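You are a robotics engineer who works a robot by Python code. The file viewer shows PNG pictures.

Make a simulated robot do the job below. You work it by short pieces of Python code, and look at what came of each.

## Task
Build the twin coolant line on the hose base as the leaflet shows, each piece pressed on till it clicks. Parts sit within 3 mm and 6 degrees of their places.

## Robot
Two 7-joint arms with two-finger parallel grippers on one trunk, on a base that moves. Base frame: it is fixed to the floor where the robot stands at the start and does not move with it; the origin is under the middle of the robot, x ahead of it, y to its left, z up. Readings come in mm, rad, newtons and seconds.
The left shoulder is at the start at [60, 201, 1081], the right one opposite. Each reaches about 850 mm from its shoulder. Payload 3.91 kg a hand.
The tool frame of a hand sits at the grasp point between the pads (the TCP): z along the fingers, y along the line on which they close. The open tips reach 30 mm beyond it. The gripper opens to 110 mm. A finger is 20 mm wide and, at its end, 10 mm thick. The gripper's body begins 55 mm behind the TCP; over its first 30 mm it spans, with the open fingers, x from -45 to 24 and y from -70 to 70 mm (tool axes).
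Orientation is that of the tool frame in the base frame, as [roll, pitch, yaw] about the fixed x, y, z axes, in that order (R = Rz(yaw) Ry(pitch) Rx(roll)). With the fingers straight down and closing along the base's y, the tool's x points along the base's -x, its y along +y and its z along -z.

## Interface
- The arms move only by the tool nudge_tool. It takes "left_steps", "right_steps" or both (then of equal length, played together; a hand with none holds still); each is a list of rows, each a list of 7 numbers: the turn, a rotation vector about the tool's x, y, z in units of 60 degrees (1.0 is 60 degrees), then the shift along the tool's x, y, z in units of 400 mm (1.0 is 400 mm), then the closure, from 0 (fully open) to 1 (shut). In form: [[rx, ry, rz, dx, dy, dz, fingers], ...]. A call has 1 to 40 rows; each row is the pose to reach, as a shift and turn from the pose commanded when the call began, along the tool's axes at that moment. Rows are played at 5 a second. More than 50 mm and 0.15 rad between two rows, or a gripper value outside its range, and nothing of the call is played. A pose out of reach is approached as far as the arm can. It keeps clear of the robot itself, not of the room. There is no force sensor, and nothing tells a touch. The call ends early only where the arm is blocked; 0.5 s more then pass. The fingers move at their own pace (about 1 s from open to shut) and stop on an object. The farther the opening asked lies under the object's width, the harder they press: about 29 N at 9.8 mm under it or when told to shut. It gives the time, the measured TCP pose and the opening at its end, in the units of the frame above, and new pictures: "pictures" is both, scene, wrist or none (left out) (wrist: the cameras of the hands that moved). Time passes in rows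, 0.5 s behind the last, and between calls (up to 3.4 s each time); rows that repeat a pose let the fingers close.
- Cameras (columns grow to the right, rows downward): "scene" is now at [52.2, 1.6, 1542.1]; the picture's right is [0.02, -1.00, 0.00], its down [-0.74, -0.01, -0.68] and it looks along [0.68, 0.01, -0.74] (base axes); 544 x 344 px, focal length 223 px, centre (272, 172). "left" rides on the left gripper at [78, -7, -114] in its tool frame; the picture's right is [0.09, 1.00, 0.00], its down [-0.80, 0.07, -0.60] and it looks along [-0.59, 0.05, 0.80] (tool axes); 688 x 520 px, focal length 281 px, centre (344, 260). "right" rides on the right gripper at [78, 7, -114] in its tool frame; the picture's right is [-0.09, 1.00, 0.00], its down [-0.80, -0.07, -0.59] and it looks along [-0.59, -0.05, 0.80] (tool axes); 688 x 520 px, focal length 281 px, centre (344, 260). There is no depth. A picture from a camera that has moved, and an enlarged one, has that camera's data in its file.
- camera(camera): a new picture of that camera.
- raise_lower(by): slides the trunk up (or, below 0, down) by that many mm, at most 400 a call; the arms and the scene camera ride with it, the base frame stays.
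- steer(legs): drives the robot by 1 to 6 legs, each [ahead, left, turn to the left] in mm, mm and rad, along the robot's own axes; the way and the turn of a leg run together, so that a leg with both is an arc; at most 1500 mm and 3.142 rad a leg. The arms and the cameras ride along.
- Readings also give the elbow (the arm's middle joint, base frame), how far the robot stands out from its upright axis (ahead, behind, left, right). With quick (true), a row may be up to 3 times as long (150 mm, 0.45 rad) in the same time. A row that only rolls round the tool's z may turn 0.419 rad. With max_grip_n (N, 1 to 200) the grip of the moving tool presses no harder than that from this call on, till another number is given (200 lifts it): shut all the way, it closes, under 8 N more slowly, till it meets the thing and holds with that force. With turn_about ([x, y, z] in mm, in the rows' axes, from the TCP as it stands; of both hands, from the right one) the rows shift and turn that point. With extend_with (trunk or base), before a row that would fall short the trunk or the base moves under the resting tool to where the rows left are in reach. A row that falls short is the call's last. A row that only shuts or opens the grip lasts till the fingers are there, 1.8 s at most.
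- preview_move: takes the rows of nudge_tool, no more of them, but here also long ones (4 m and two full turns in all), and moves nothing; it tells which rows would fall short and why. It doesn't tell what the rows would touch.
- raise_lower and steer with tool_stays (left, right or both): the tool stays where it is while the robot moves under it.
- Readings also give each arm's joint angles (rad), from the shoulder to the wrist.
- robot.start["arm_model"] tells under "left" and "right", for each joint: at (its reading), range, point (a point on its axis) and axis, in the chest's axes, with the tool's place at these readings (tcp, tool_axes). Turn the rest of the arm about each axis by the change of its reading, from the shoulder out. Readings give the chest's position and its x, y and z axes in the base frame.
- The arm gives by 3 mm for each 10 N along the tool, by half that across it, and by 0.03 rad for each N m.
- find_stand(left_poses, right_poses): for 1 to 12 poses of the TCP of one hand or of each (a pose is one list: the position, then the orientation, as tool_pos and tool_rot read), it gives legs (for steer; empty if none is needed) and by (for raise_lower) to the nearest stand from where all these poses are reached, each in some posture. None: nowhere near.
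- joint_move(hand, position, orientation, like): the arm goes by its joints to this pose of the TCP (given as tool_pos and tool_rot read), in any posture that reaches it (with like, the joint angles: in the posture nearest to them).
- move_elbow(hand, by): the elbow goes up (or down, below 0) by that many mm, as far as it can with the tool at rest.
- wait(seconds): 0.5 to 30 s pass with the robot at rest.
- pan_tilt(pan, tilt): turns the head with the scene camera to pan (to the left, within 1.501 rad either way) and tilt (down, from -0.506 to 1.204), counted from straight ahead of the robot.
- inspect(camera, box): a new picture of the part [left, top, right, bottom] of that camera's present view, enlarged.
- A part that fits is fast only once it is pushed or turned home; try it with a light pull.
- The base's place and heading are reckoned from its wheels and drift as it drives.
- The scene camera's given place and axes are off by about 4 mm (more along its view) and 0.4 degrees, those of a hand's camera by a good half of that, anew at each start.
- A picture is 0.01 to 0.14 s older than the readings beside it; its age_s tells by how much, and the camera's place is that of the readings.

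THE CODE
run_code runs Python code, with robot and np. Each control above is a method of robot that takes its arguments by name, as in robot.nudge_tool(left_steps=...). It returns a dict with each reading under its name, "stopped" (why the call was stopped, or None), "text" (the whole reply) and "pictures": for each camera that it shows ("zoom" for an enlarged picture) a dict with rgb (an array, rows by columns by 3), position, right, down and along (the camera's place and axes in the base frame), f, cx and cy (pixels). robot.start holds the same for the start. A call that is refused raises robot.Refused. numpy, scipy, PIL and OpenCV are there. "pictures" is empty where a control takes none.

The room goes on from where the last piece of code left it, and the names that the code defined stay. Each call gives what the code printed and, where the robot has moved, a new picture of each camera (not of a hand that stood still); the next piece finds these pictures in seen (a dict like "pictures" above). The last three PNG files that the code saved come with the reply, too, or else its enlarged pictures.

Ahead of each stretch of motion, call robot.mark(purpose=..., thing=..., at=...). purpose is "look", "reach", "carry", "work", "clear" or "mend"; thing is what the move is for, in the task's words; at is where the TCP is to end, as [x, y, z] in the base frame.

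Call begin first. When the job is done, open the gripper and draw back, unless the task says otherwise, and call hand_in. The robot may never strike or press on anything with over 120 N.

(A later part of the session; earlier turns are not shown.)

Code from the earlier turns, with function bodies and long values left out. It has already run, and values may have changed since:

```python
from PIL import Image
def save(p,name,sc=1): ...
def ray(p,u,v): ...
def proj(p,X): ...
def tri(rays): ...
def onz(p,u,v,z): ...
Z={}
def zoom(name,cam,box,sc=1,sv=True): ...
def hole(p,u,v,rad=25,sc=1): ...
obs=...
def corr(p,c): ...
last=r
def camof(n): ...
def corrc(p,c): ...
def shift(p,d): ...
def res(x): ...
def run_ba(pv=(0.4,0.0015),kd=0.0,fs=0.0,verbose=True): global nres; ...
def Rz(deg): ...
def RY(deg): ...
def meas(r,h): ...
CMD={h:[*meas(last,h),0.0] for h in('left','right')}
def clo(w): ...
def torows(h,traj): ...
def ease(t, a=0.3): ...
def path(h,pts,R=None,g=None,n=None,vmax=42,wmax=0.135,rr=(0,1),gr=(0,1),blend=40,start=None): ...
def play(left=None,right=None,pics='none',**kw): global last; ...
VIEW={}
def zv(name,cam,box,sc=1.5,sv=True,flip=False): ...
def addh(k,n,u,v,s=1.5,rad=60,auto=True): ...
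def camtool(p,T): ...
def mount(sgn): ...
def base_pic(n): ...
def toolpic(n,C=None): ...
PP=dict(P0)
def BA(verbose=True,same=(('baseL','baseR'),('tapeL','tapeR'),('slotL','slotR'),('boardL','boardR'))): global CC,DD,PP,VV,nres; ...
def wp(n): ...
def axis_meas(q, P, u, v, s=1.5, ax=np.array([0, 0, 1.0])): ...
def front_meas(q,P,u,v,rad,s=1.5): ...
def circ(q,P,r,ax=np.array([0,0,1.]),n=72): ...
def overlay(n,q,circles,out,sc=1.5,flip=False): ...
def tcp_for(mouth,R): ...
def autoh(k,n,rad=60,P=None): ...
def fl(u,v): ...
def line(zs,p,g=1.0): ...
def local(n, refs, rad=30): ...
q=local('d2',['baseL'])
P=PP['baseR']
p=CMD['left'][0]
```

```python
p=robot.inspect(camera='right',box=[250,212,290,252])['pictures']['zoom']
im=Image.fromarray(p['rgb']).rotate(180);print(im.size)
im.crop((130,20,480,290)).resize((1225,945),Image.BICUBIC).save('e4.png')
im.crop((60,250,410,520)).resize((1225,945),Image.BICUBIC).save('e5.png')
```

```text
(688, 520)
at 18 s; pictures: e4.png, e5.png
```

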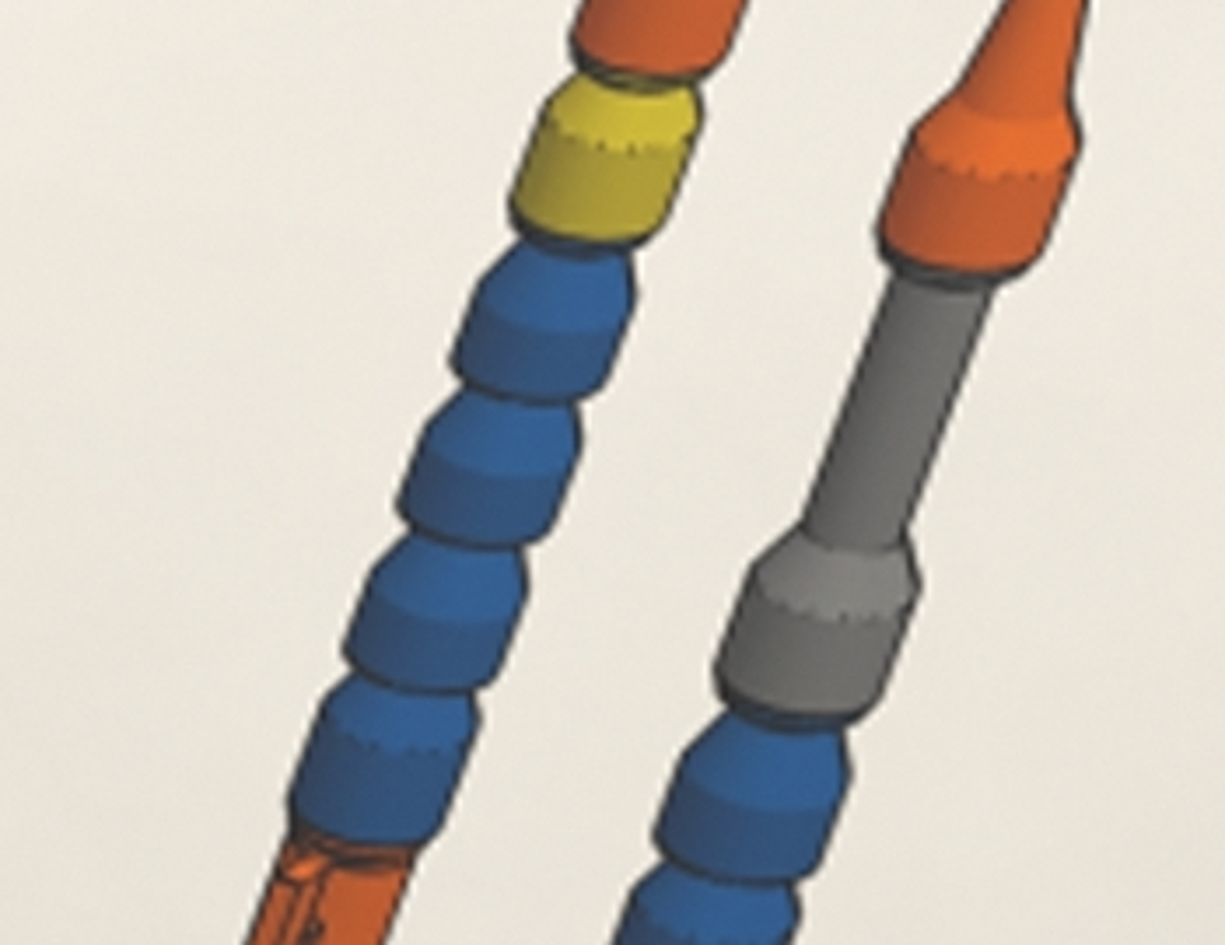

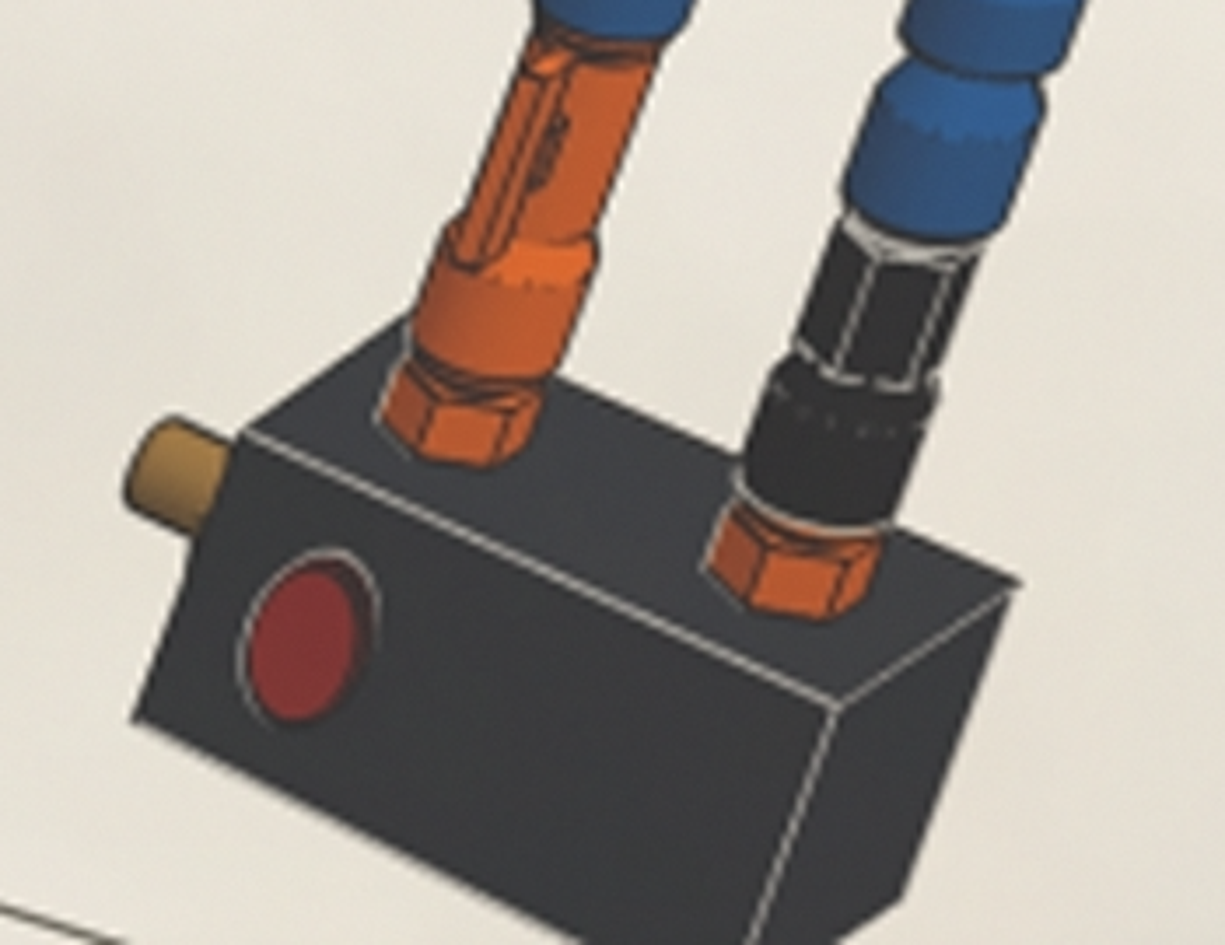

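```python
p=CMD['left'][0]
robot.mark(purpose='work',thing='black piece, light pull to check the click',at=[636.3,-221.6,933.5])
r=play(line([925,929,931.5,933],p))
zv('d1','left',[255,150,445,294])
zv('d2','right',[285,75,420,177],flip=True)
zv('d3','right',[312,85,357,125],flip=True)
```

```text
left t 18.7 pos [ 635.4 -222.   932.3] err [-0.9 -1.9 -0.7] rot err deg [-0.15 -0.12 -0.21] w 25.4 chest [153.5, -112.1, 1081.8]
at 19 s; pictures: scene, d1.png, d2.png, d3.png
```

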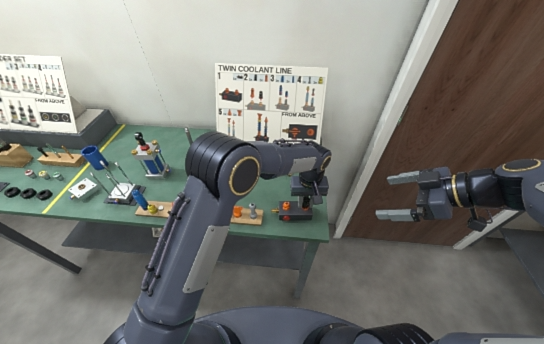

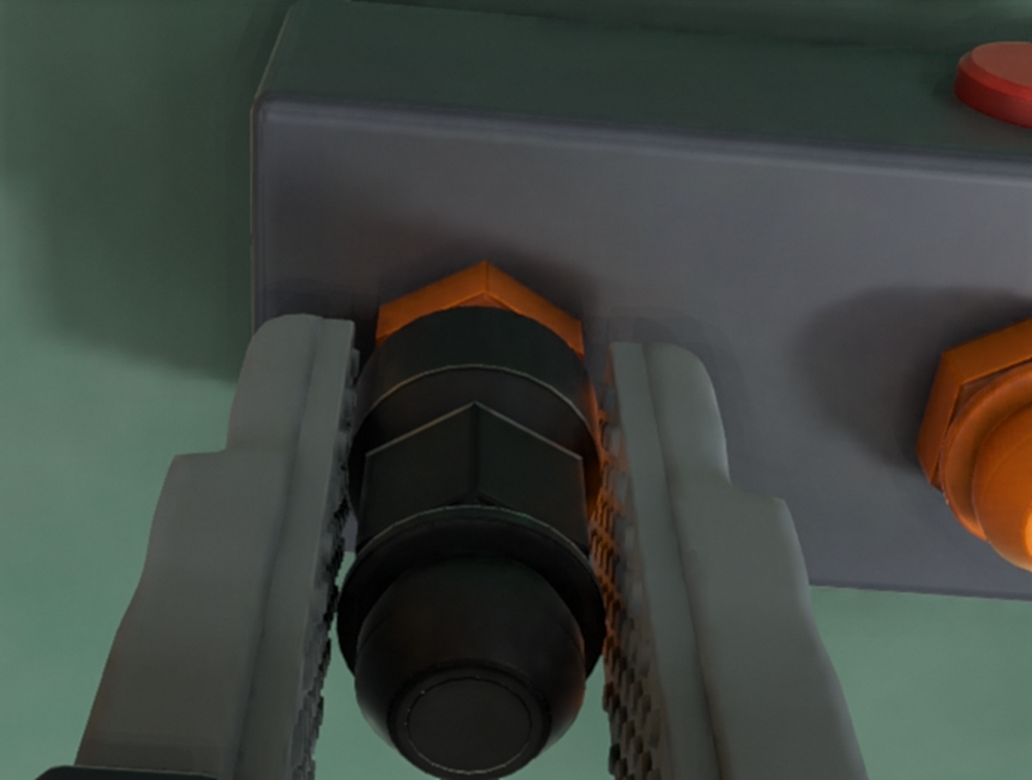

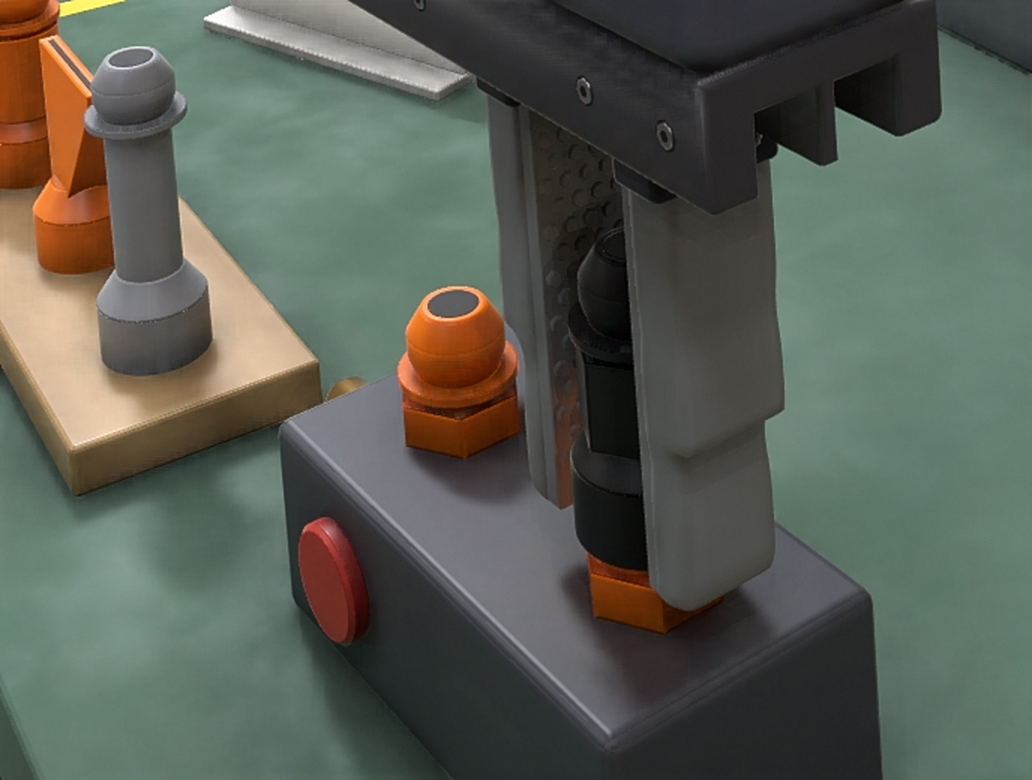

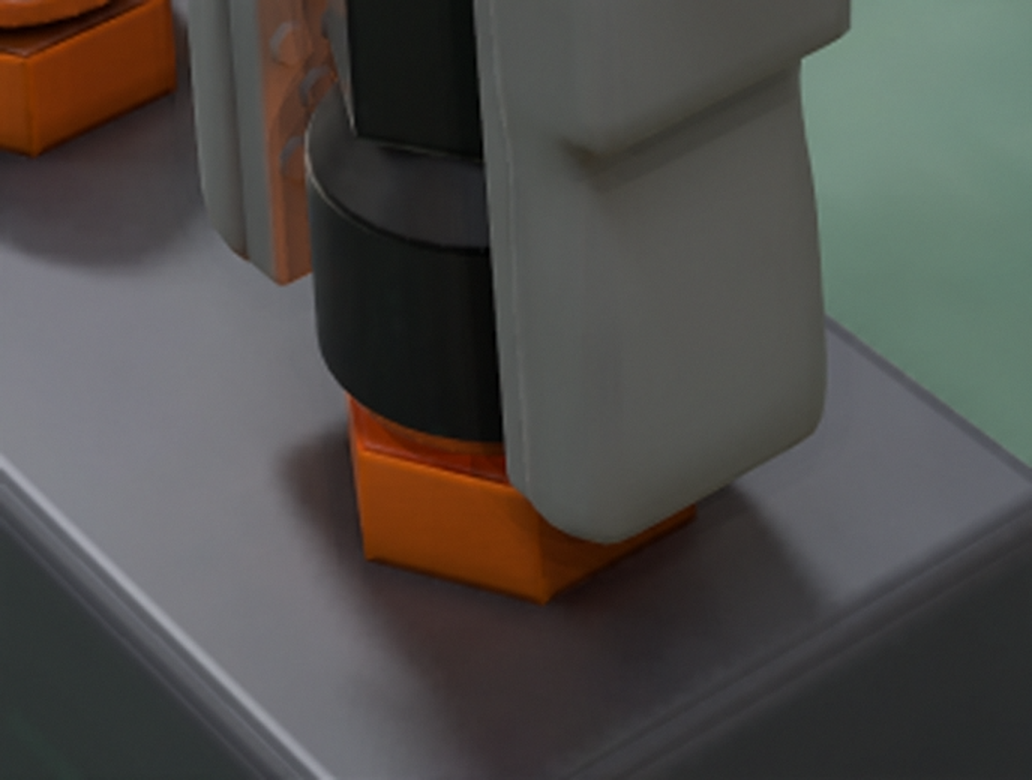

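```python
r=play(line([934.6],p))
zv('d3','right',[312,85,357,125],flip=True)
```

```text
left t 19.2 pos [ 635.4 -221.8  932.5] err [-0.9 -1.7 -2.1] rot err deg [-0.26 -0.12 -0.21] w 25.4 chest [153.7, -112.2, 1081.8]
at 19 s; pictures: scene, d3.png
```

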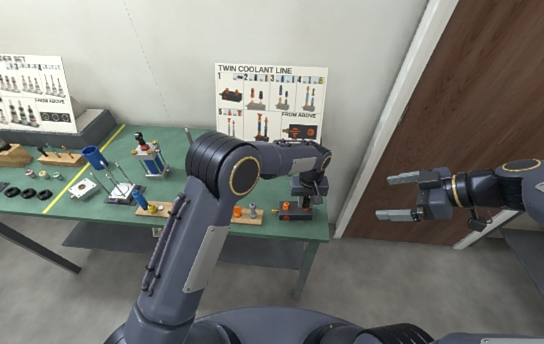

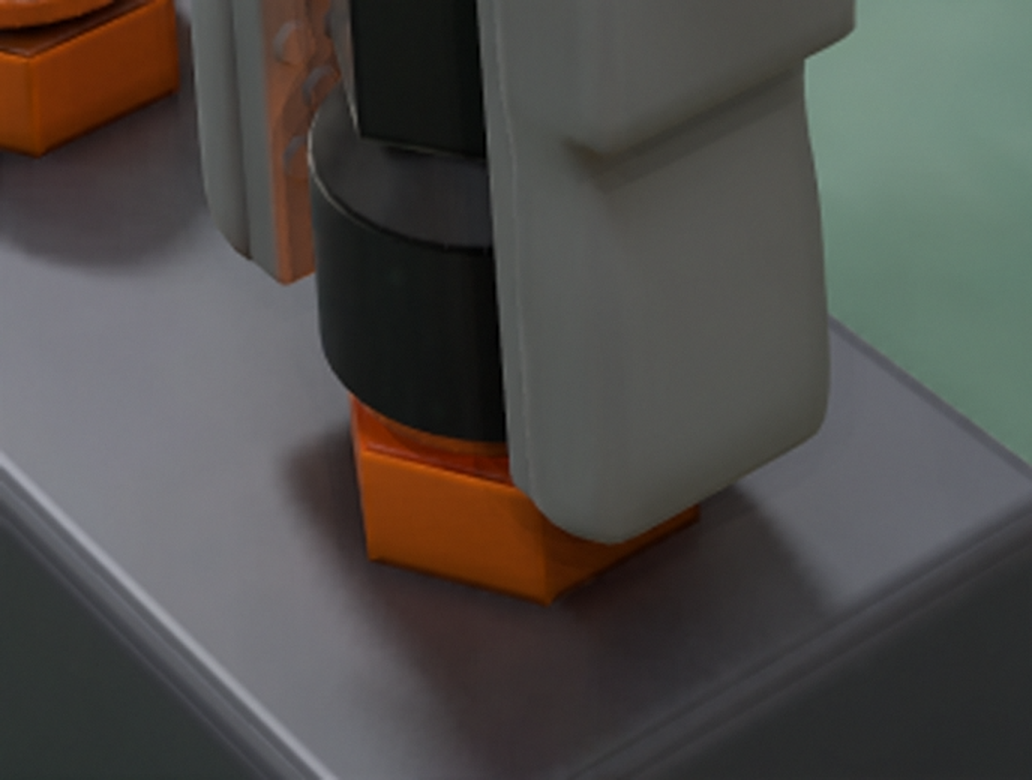

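```python
def onx(q,u,v,x,s=1.5):
    o,d=ray(q,u/s,v/s);return (o+d*(x-o[0])/d[0]).round(1)
q=toolpic('b1')
for pt in[(172,457),(228,449),(248,345),(150,570),(100,720),(84,765),(790,503),(730,483),(710,375),(810,610),(845,720),(858,775)]: print(pt,onx(q,*pt,9),onx(q,*pt,5))
# valve handle: top outer corners in two views
for nm,o in{'h1':[('L2',829,303,1.5),('R2',624,225,1.5),('S2',583,379,2)],'h2':[('L2',855,306,1.5),('R2',641,228,1.5),('S2',560,377,2)]}.items():
    X,e=tri([ray(wp(n),u/s,v/s) for n,u,v,s in o]);print(nm,(X-PP['valve']).round(1),np.round(e,1))
for nm,o in{'tipL':[('L2',622,398,1.5),('R2',475,324,1.5),('S2',730,294,2)],'tipLr':[('L2',621,432,1.5),('R2',470,343,1.5),('S2',733,277,2)]}.items():
    X,e=tri([ray(wp(n),u/s,v/s) for n,u,v,s in o]);print(nm,X.round(1),np.round(e,1))
```

```text
(172, 457) [  9.  -27.7   0.9] [  5.  -28.9   7.4]
(228, 449) [  9. -23.   3.] [  5.  -24.    9.5]
(248, 345) [  9.  -23.8  23.2] [  5.  -24.7  30.9]
(150, 570) [  9.  -26.6 -16.3] [  5.  -27.8 -10.8]
(100, 720) [  9.  -26.9 -34.4] [  5.  -28.1 -29.9]
(84, 765) [  9.  -27.1 -39. ] [  5.  -28.2 -34.8]
(790, 503) [ 9.  27.8  0.9] [ 5.  29.7  7.4]
(730, 483) [ 9.  22.7  3.6] [ 5.  24.3 10.2]
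(710, 375) [ 9.  23.4 24.6] [ 5.  25.  32.4]
(810, 610) [  9.   26.8 -15.3] [ 5.  28.6 -9.8]
(845, 720) [  9.  27. -29.] [  5.   28.9 -24.2]
(858, 775) [  9.   26.8 -35. ] [  5.   28.7 -30.5]
h1 [-23.7  -0.8 -16.1] [0.9 0.9 1. ]
h2 [-23.    4.  -16.3] [0.3 0.3 0.3]
tipL [618.6  34.8 911.8] [0.9 0.5 0.4]
tipLr [623.9  34.9 911.7] [0.2 0.3 0.2]
at 19 s; pictures: none, as the robot has not moved
```

```python
OFF=np.array([-0.7,-1.0,1.0])
def release(w=38,zrel=None):
    p,R,g=CMD['left'];p=p.copy()
    if zrel is not None: p[2]=zrel
    return [(p,R,1.0),(p,R,clo(w))]
def go_next(name,xy,zh,psi,ztravel,zrel,w=38,w2=None,rr=(.15,.9)):
    p=CMD['left'][0]
    robot.mark(purpose='clear',thing=name[0],at=[round(p[0],1),round(p[1],1),ztravel])
    play(release(w,zrel))
    tgt=np.r_[xy,zh]
    robot.mark(purpose='reach',thing=name[1],at=tgt.round(1).tolist())
    c=tgt-OFF
    t=path('left',[[p[0],p[1],ztravel],[c[0],c[1],max(zh+12,min(ztravel,1000))],c],RY(psi),clo(w2 or w),vmax=42,rr=rr,gr=(.3,.8),blend=25)
    print(len(t));return play(t)
r=go_next(('black piece','orange valve'),PP['valve'][:2],965,30,1008,931.5)
zv('f1','left',[245,120,445,271])
zv('f2','right',[285,75,420,177],flip=True)
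```

```text
left t 20.0 pos [ 636.5 -221.8  932.5] err [ 0.2 -1.7  1. ] rot err deg [-0.15 -0.   -0.21] w 38.3 chest [153.0, -111.7, 1082.1]
14
left t 23.1 pos [623.8  69.7 964.5] err [-0.7  0.   0.5] rot err deg [-0.12 -0.2  -0.29] w 38.3 chest [152.5, -110.0, 1081.1]
at 23 s; pictures: scene, left, f1.png, f2.png
```

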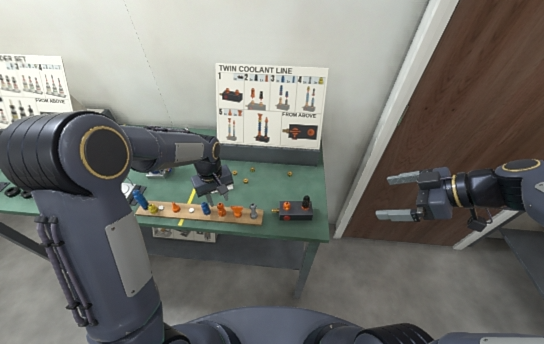

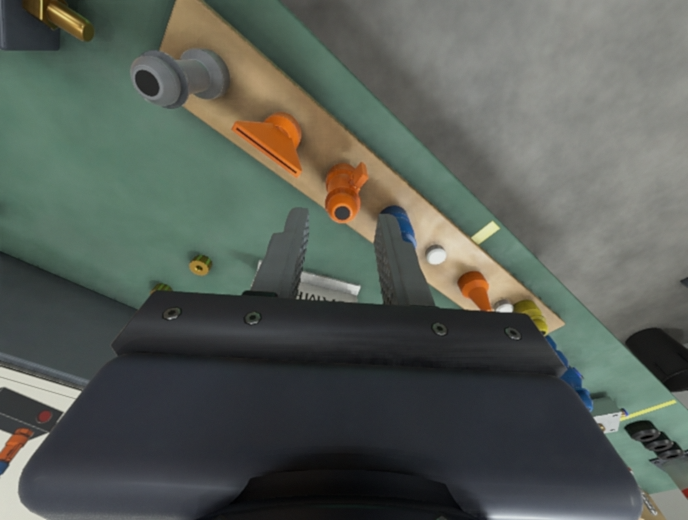

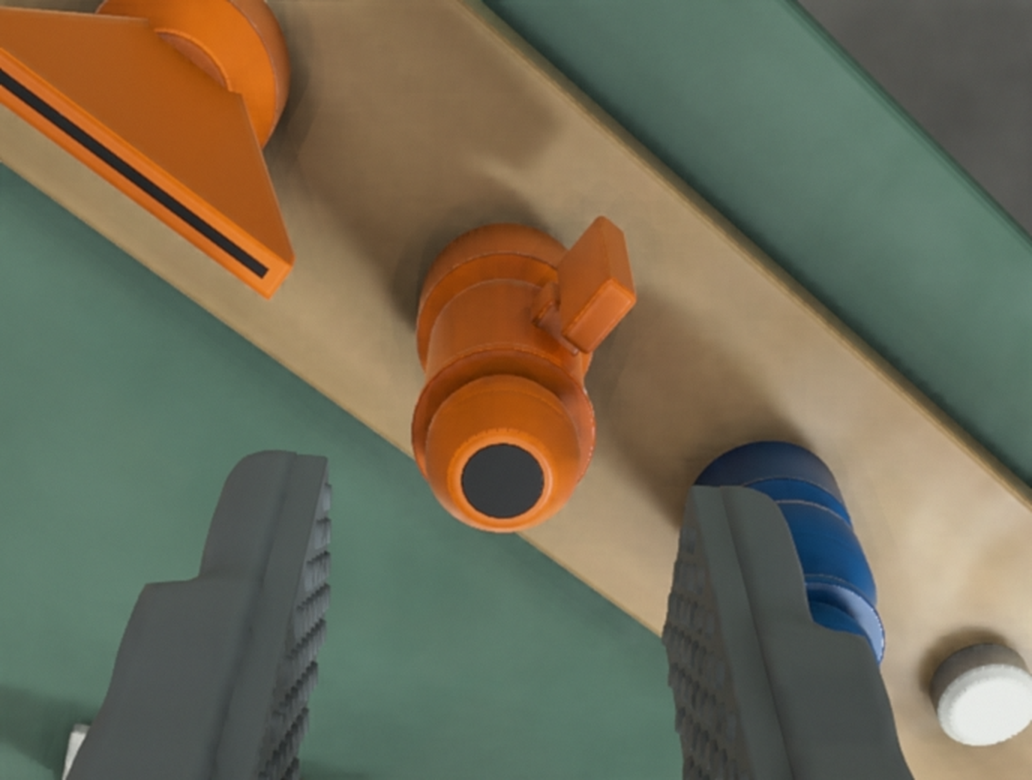

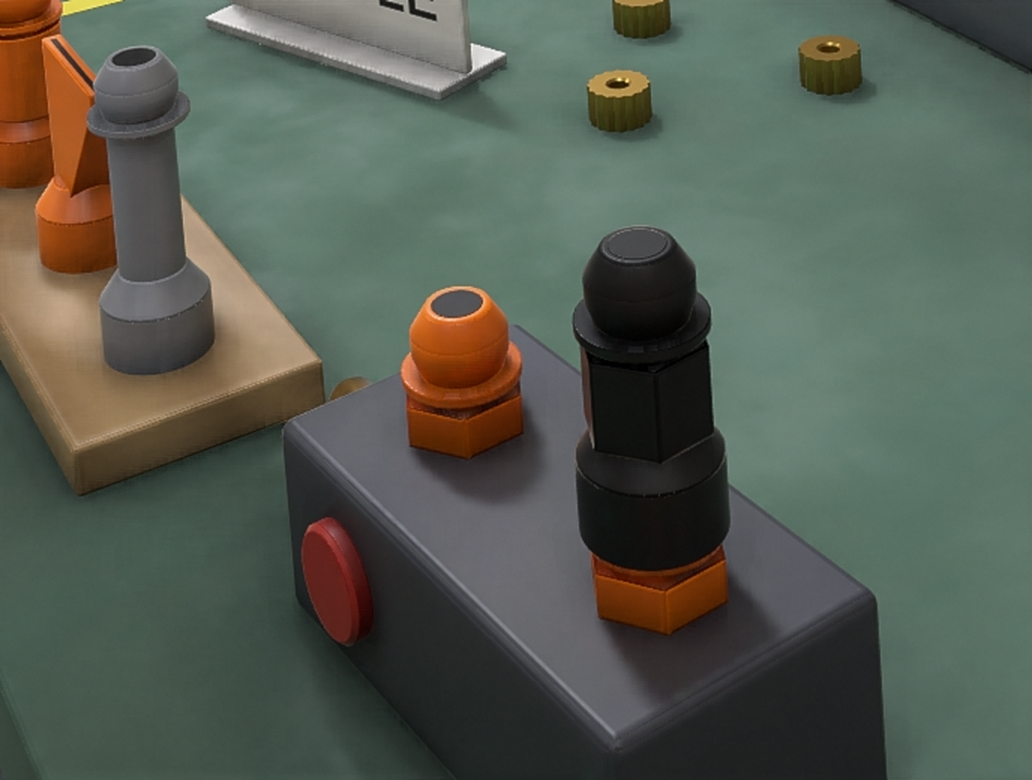

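```python
zv('f3','left',[115,45,315,196],sv=False)
autoh('valve','f1',50);autoh('grey','f3',60)
addh('slotL','f1',265,273,auto=False)
BA(False)
q=toolpic('f1');t,R=VIEW['f1'][2]
zt=t[2]-PP['valve'][2]
o=obs['valve'][-1];vt=onz(q,o[1],o[2],zt);print('valve in tool',vt,'pred',R.T@(PP['valve']-t))
print('blade end',onz(q,292/1.5,265/1.5,zt+9),onz(q,269/1.5,298/1.5,zt+9))
H=[onz(wp('f1'),u/1.5,v/1.5,PP['valve'][2]-16.2)-PP['valve'] for u,v in[(610,277),(636,298),(587,353),(561,333)]]
print(np.round(H,1));m=(H[0]+H[1])/2;m2=(H[2]+H[3])/2;print(np.degrees(np.arctan2(-m[1],-m[0])),np.degrees(np.arctan2(-(m-m2)[1],-(m-m2)[0])))
q=local('f2',['baseL']);P=PP['baseR']
o_,d_=ray(q,*(np.array(fl(636,244))/1.5));print('black top',axis_meas(q,P,*fl(636,244)),'mouth',front_meas(q,P,*fl(655,570),13))
for k in('baseL','baseR','valve','short','long'):print(k,PP[k])
```

```text
valve f1 [2.  0.5] [50.3 55.4]
grey f3 [8.8 5. ] [ 69.7 105.6]
cost 81.61570388494201 obs 45.585580814168615 142
[[ 1.3612 -0.3555 -6.3796 -0.002   0.0043  0.0011]
 [ 2.3965 -0.4331 -0.6107 -0.0004 -0.0028 -0.0012]
 [ 0.7213 -1.9747 -3.2239  0.0029  0.0005 -0.0001]] [ 9.3527  1.0228 29.949 ]
valve in tool [ 1.1455 -0.3093 43.9762] pred [ 0.5806 -0.5267 43.9773]
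blade end [ 22.2402 -26.8058  52.9762] [ 18.053  -29.5244  52.9762]
[[-23.6  -0.4 -16.2]
 [-23.4   3.8 -16.2]
 [-14.1   3.1 -16.2]
 [-14.4  -1.2 -16.2]]
-4.1863458309488175 -4.588899640701645
shift [[ 2.9 -1.1]]
black top (np.float64(38.0), np.float64(-0.2)) mouth -12.5
baseL [ 635.2543 -157.5572  913.5382]
baseR [ 636.496  -221.6213  913.4962]
valve [623.7115  68.8611 920.5238]
short [627.8816 124.7652 917.59  ]
long [644.857  347.9977 957.5016]
at 23 s; pictures: 080_zoom.png
```

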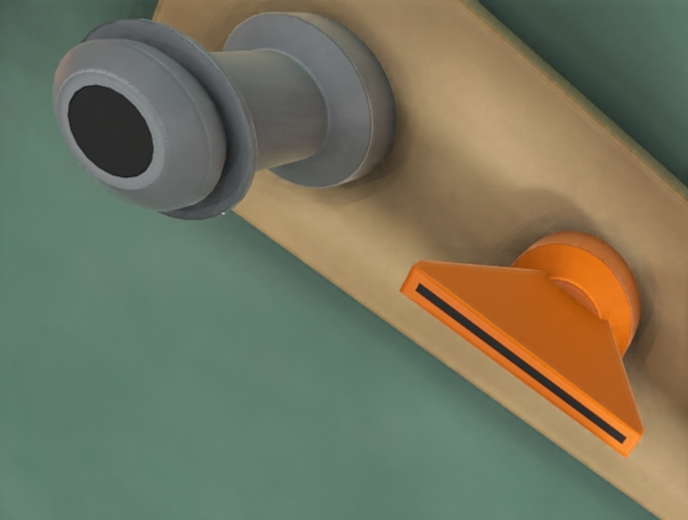

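```python
def grab(name,dxy,dz,vmax=18):
    p,R,g=CMD['left'];c=p+R@np.r_[dxy,0]+[0,0,-dz]
    robot.mark(purpose='reach',thing=name,at=(c+OFF).round(1).tolist())
    t=path('left',[np.r_[c[:2],p[2]-10],c],vmax=vmax,blend=6)
    t+=[t[-1],(t[-1][0],t[-1][1],1.0)]
    return play(t)
r=grab('orange valve',[0.9,-0.35],70.7)
zv('g1','left',[255,165,445,309])
```

```text
left t 25.6 pos [622.4  69.3 894.6] err [-1.5  0.4  1.3] rot err deg [-0.02 -0.14 -0.29] w 25.0 chest [152.5, -110.0, 1081.1]
at 26 s; pictures: scene, left, g1.png
```

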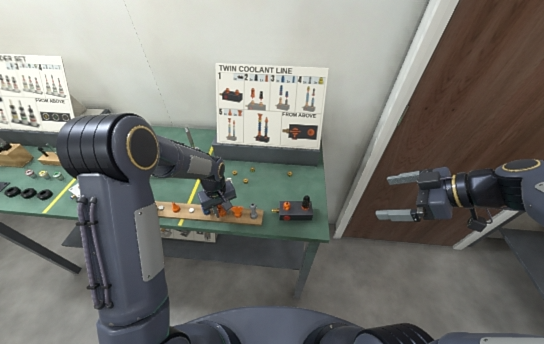

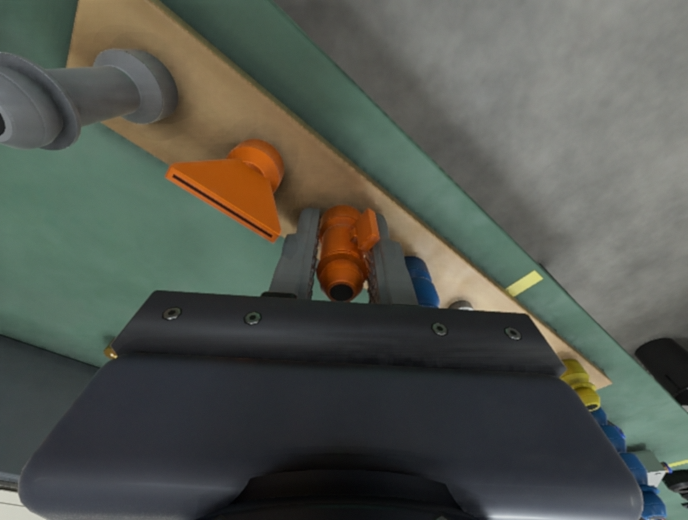

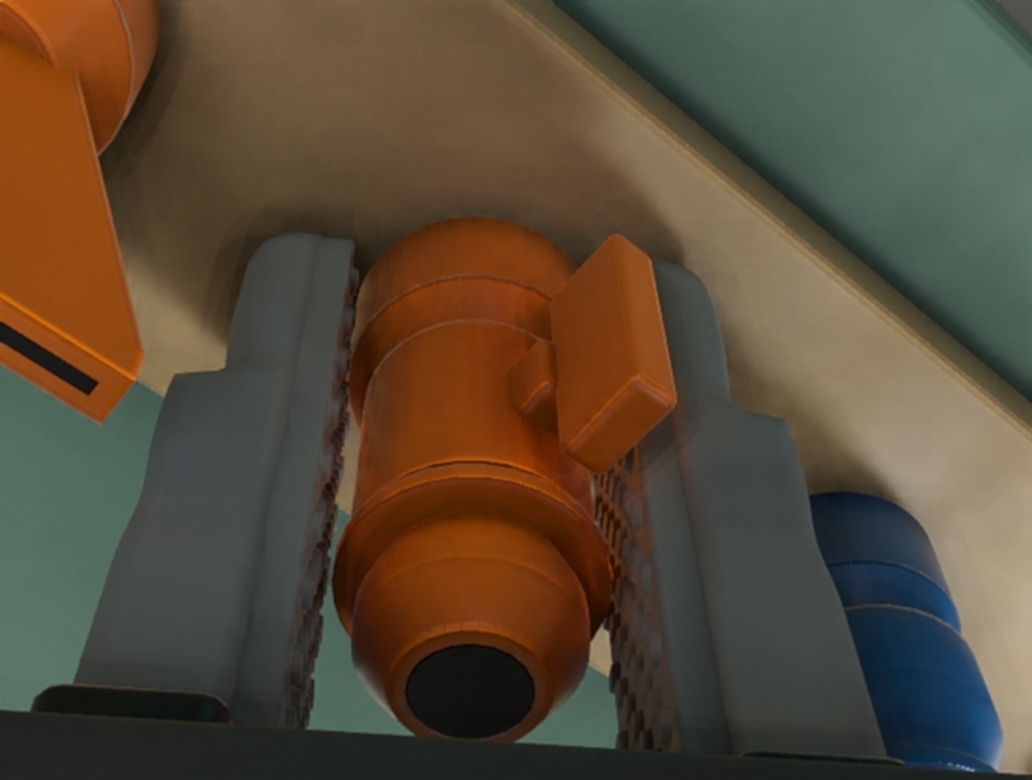

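```python
q=toolpic('g1');t,R=VIEW['g1'][2];zt=t[2]-PP['valve'][2]
c=onz(q,470/1.5,691/1.5,zt);print(zt,c,onz(q,476/1.5,275/1.5,zt+59.5-13),onz(q,478/1.5,217/1.5,zt+59.5))
H=[onz(q,u/1.5,v/1.5,zt+16.2)-c for u,v in[(641,375),(674,403),(598,470),(565,447)]]
m=(H[0]+H[1])/2;print(np.round(H,1),np.degrees(np.arctan2(m[1],m[0])))
```

```text
-25.92378065033438 [ -1.3161  -0.1764 -25.9238] [11.3928 -0.9447 20.5762] [11.5256 -0.7901 33.5762]
[[20.6 12.  16.2]
 [18.2 15.1 16.2]
 [11.   9.8 16.2]
 [13.1  6.7 16.2]] 34.962785918711766
at 26 s; pictures: none, as the robot has not moved
```

```python
OFFB=np.array([-0.6,-1.5,0.7])   # reading minus command, near the base
def carry(name,ball,psi,ztravel,gap=10,rr=(.2,.9),vmax=40,via=()):
    tgt=tcp_for(np.array(ball)+[0,0,gap],RY(psi))
    robot.mark(purpose='carry',thing=name,at=tgt.round(1).tolist())
    p=CMD['left'][0];c=tgt-OFFB
    zt=ztravel if np.ndim(ztravel) else (ztravel,ztravel)
    t=path('left',[[p[0],p[1],zt[0]],*via,[c[0],c[1],zt[1]],c],RY(psi),vmax=vmax,rr=rr,blend=25)
    print(len(t));return play(t)
hold=np.array([-1.4,-0.2,33.0])
r=carry('orange valve',PP['baseL'],36.3,995)
zv('h1','left',[255,140,445,284])
zv('h2','right',[305,85,400,157],flip=True)
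zv('h3','scene',[265,180,325,222],2)
```

```text
13
left t 29.3 pos [ 633.  -157.6  957.3] err [-1.6 -0.9  1.5] rot err deg [0.12 0.09 0.12] w 25.0 chest [153.0, -110.9, 1080.9]
at 29 s; pictures: scene, left, h1.png, h2.png, h3.png
```

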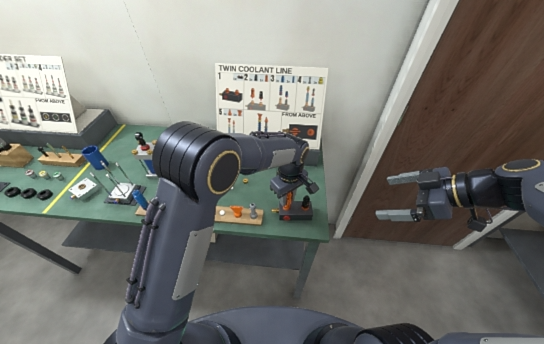

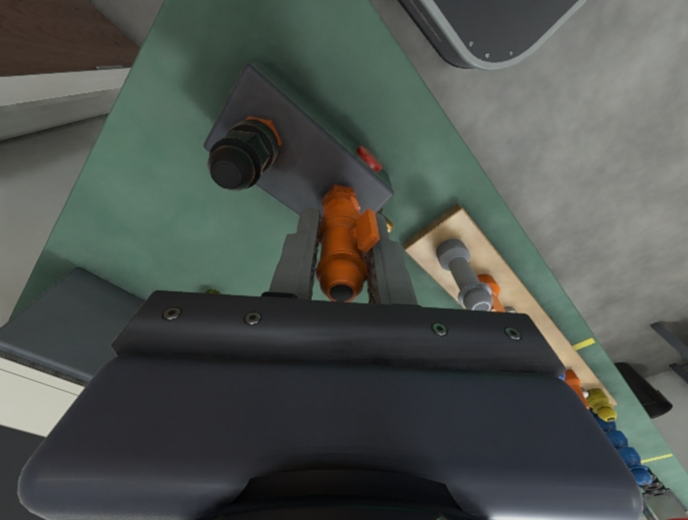

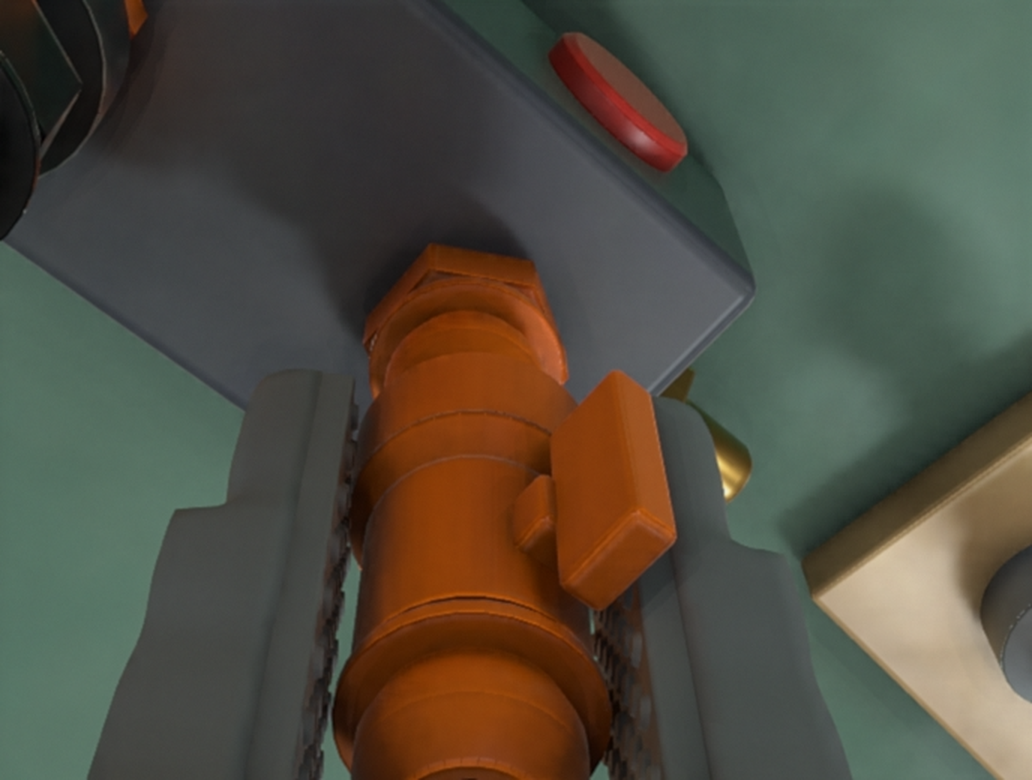

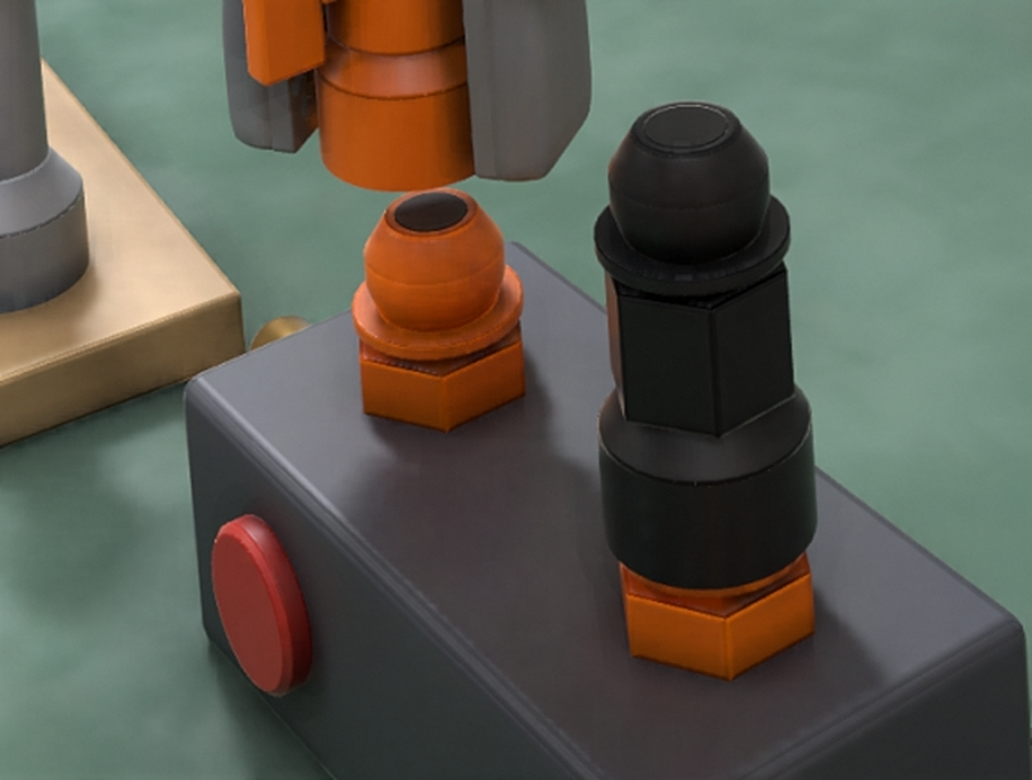

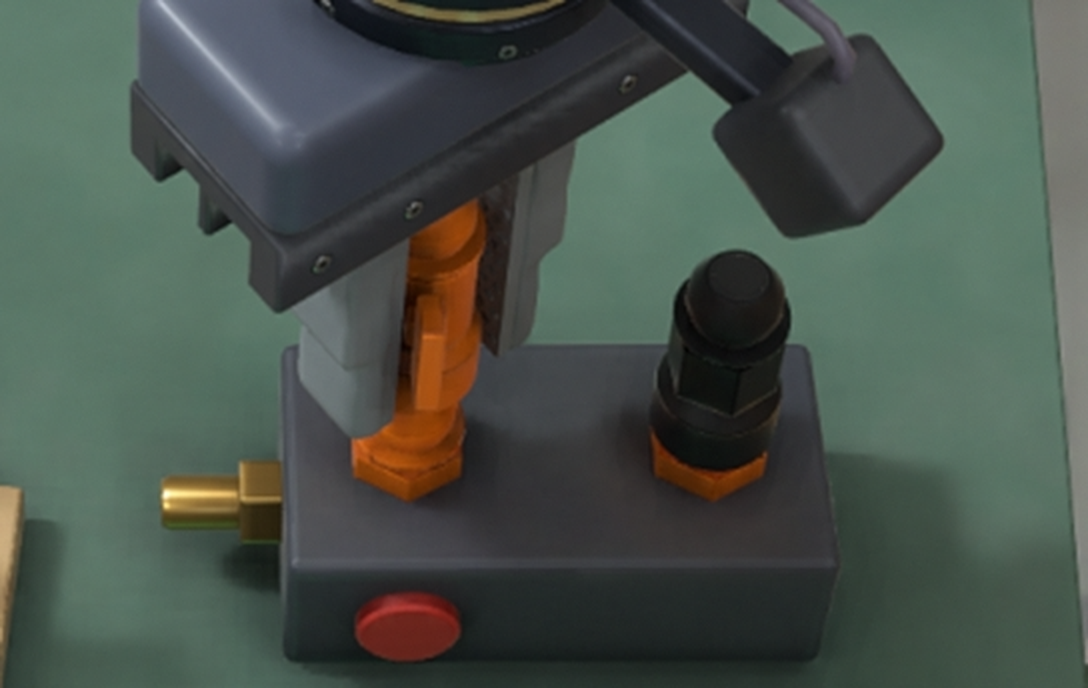

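```python
P=PP['baseL']
q=local('h2',['baseL'],40)
print('side',[axis_meas(q,P,*fl(*p)) for p in[(317,80),(321,150),(352,310),(523,298)]],'mouth',front_meas(q,P,*fl(405,191),13))
print('side dir',(P-q['position'])/np.linalg.norm((P-q['position'])[:2]))
q=wp('h3');print('scene',[axis_meas(q,P,*p,s=2) for p in[(479,350),(465,425),(353,455),(462,455)]])
q=toolpic('h1');t,R=VIEW['h1'][2];Pt=R.T@(P-t);print('ball in tool',Pt)
print('left cam',[axis_meas(q,Pt,*p) for p in[(369,370),(567,372)]])
overlay('h1',q,[(Pt+[0,0,13.8],12,'red'),(Pt+[0,0,7],10,'lime'),(hold,13,'cyan'),(hold-[0,0,13],13,'cyan')],'o.png')
```

```text
shift [[ 4.8 -1.2]]
side [(np.float64(21.6), np.float64(-14.5)), (np.float64(11.5), np.float64(-14.7)), (np.float64(-12.4), np.float64(-12.1)), (np.float64(-13.5), np.float64(11.8))] mouth 10.7
side dir [ 0.4751  0.88   -0.5509]
scene [(np.float64(15.0), np.float64(12.6)), (np.float64(-12.6), np.float64(11.5)), (np.float64(-28.1), np.float64(-11.6)), (np.float64(-23.9), np.float64(11.5))]
ball in tool [-1.8395 -1.4173 43.7583]
left cam [(np.float64(9.0), np.float64(-11.6)), (np.float64(9.2), np.float64(12.6))]
at 29 s; pictures: o.png
```

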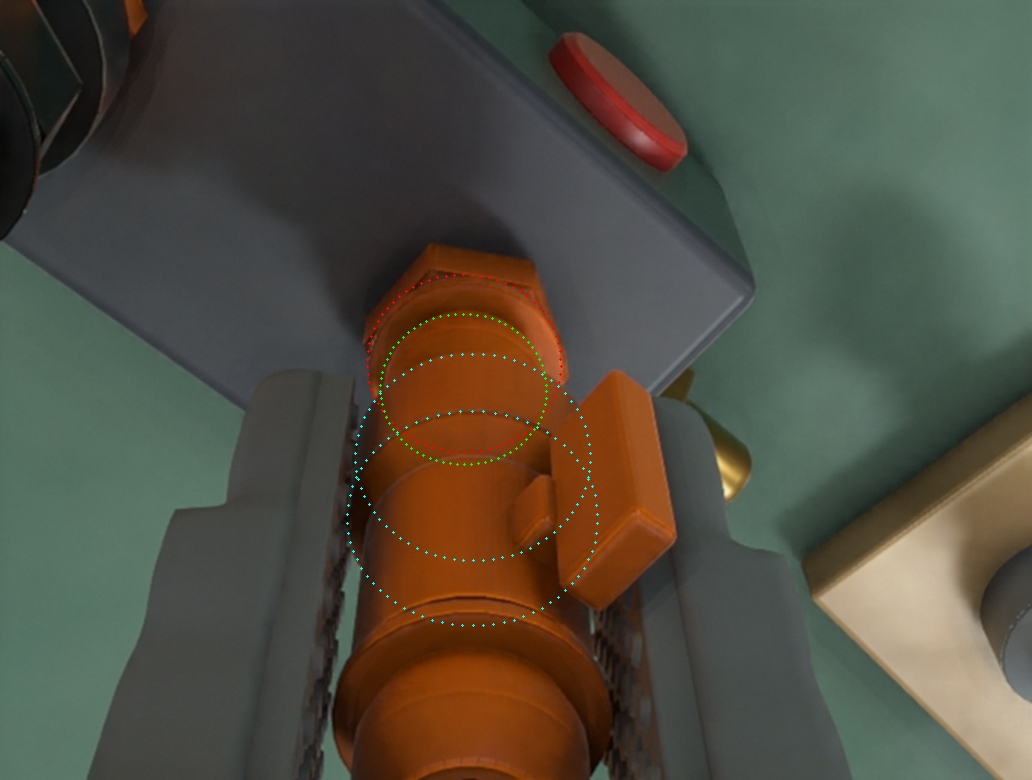

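```python
def press(name,dxy,gap,over=9.0):
    p=CMD['left'][0]+np.r_[dxy,0];zc=p[2]-gap
    robot.mark(purpose='work',thing=name+', pressed on till it clicks',at=[*(p+OFFB)[:2].round(1).tolist(),round(zc-13+OFFB[2],1)])
    zs=[gap*.65,gap*.3,0,-3.5,-7,-10.5,-13.5,-13-over*.4,-13-over*.7,-13-over*.9,-13-over]
    return play(line(zc+np.array(zs),p))
def pull(name,d=2.3):
    p=CMD['left'][0];zm=last['left_tool_pos'][2]
    robot.mark(purpose='work',thing=name+', light pull to check the click',at=[*last['left_tool_pos'][:2],round(zm,1)])
    return play(line([p[2]+(zm+d-p[2])*f for f in(.3,.62,.86,1)],p))
r=press('orange valve',[1.3,-0.55],10.7)
zv('i1','left',[255,165,445,309])
zv('i2','right',[335,100,385,140],flip=True)
```

```text
left t 31.8 pos [ 633.9 -157.9  932.2] err [-2.  -0.6  9.1] rot err deg [ 0.11 -0.2   0.23] w 25.1 chest [151.0, -110.3, 1080.9]
at 32 s; pictures: scene, left, i1.png, i2.png
```

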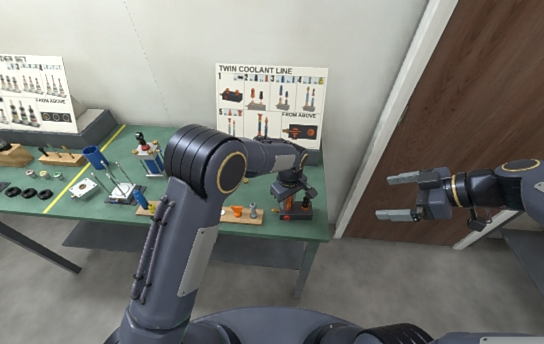

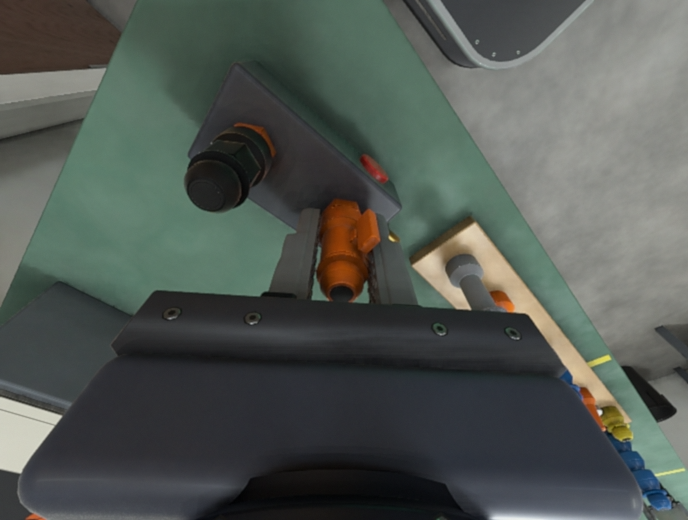

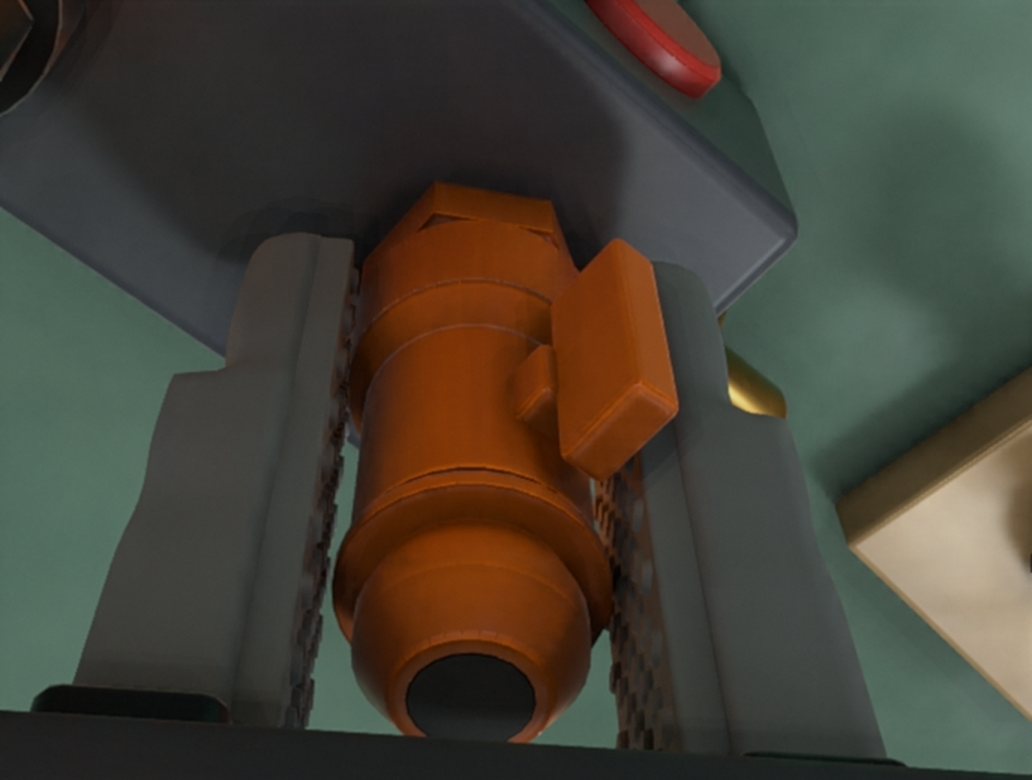

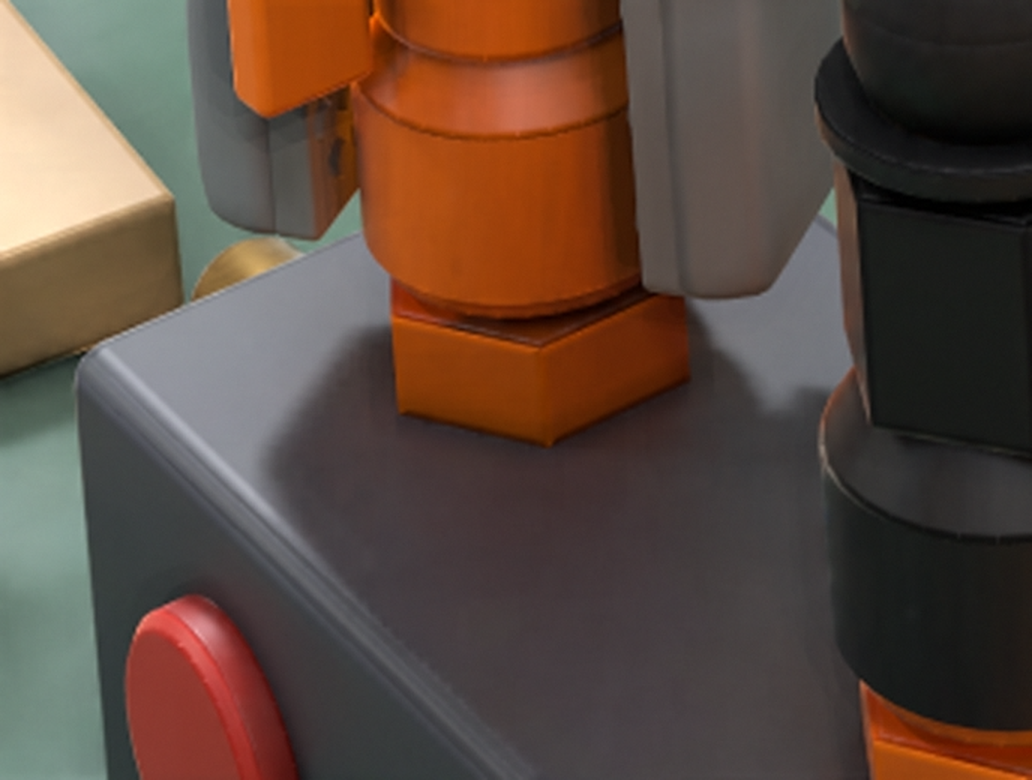

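```python
r=pull('orange valve')
zv('i3','right',[335,100,385,140],flip=True)
```

```text
left t 32.8 pos [ 633.9 -157.9  932.3] err [-2.  -0.6 -2.2] rot err deg [ 0.14 -0.04  0.12] w 25.0 chest [153.5, -113.2, 1079.9]
at 33 s; pictures: scene, i3.png
```

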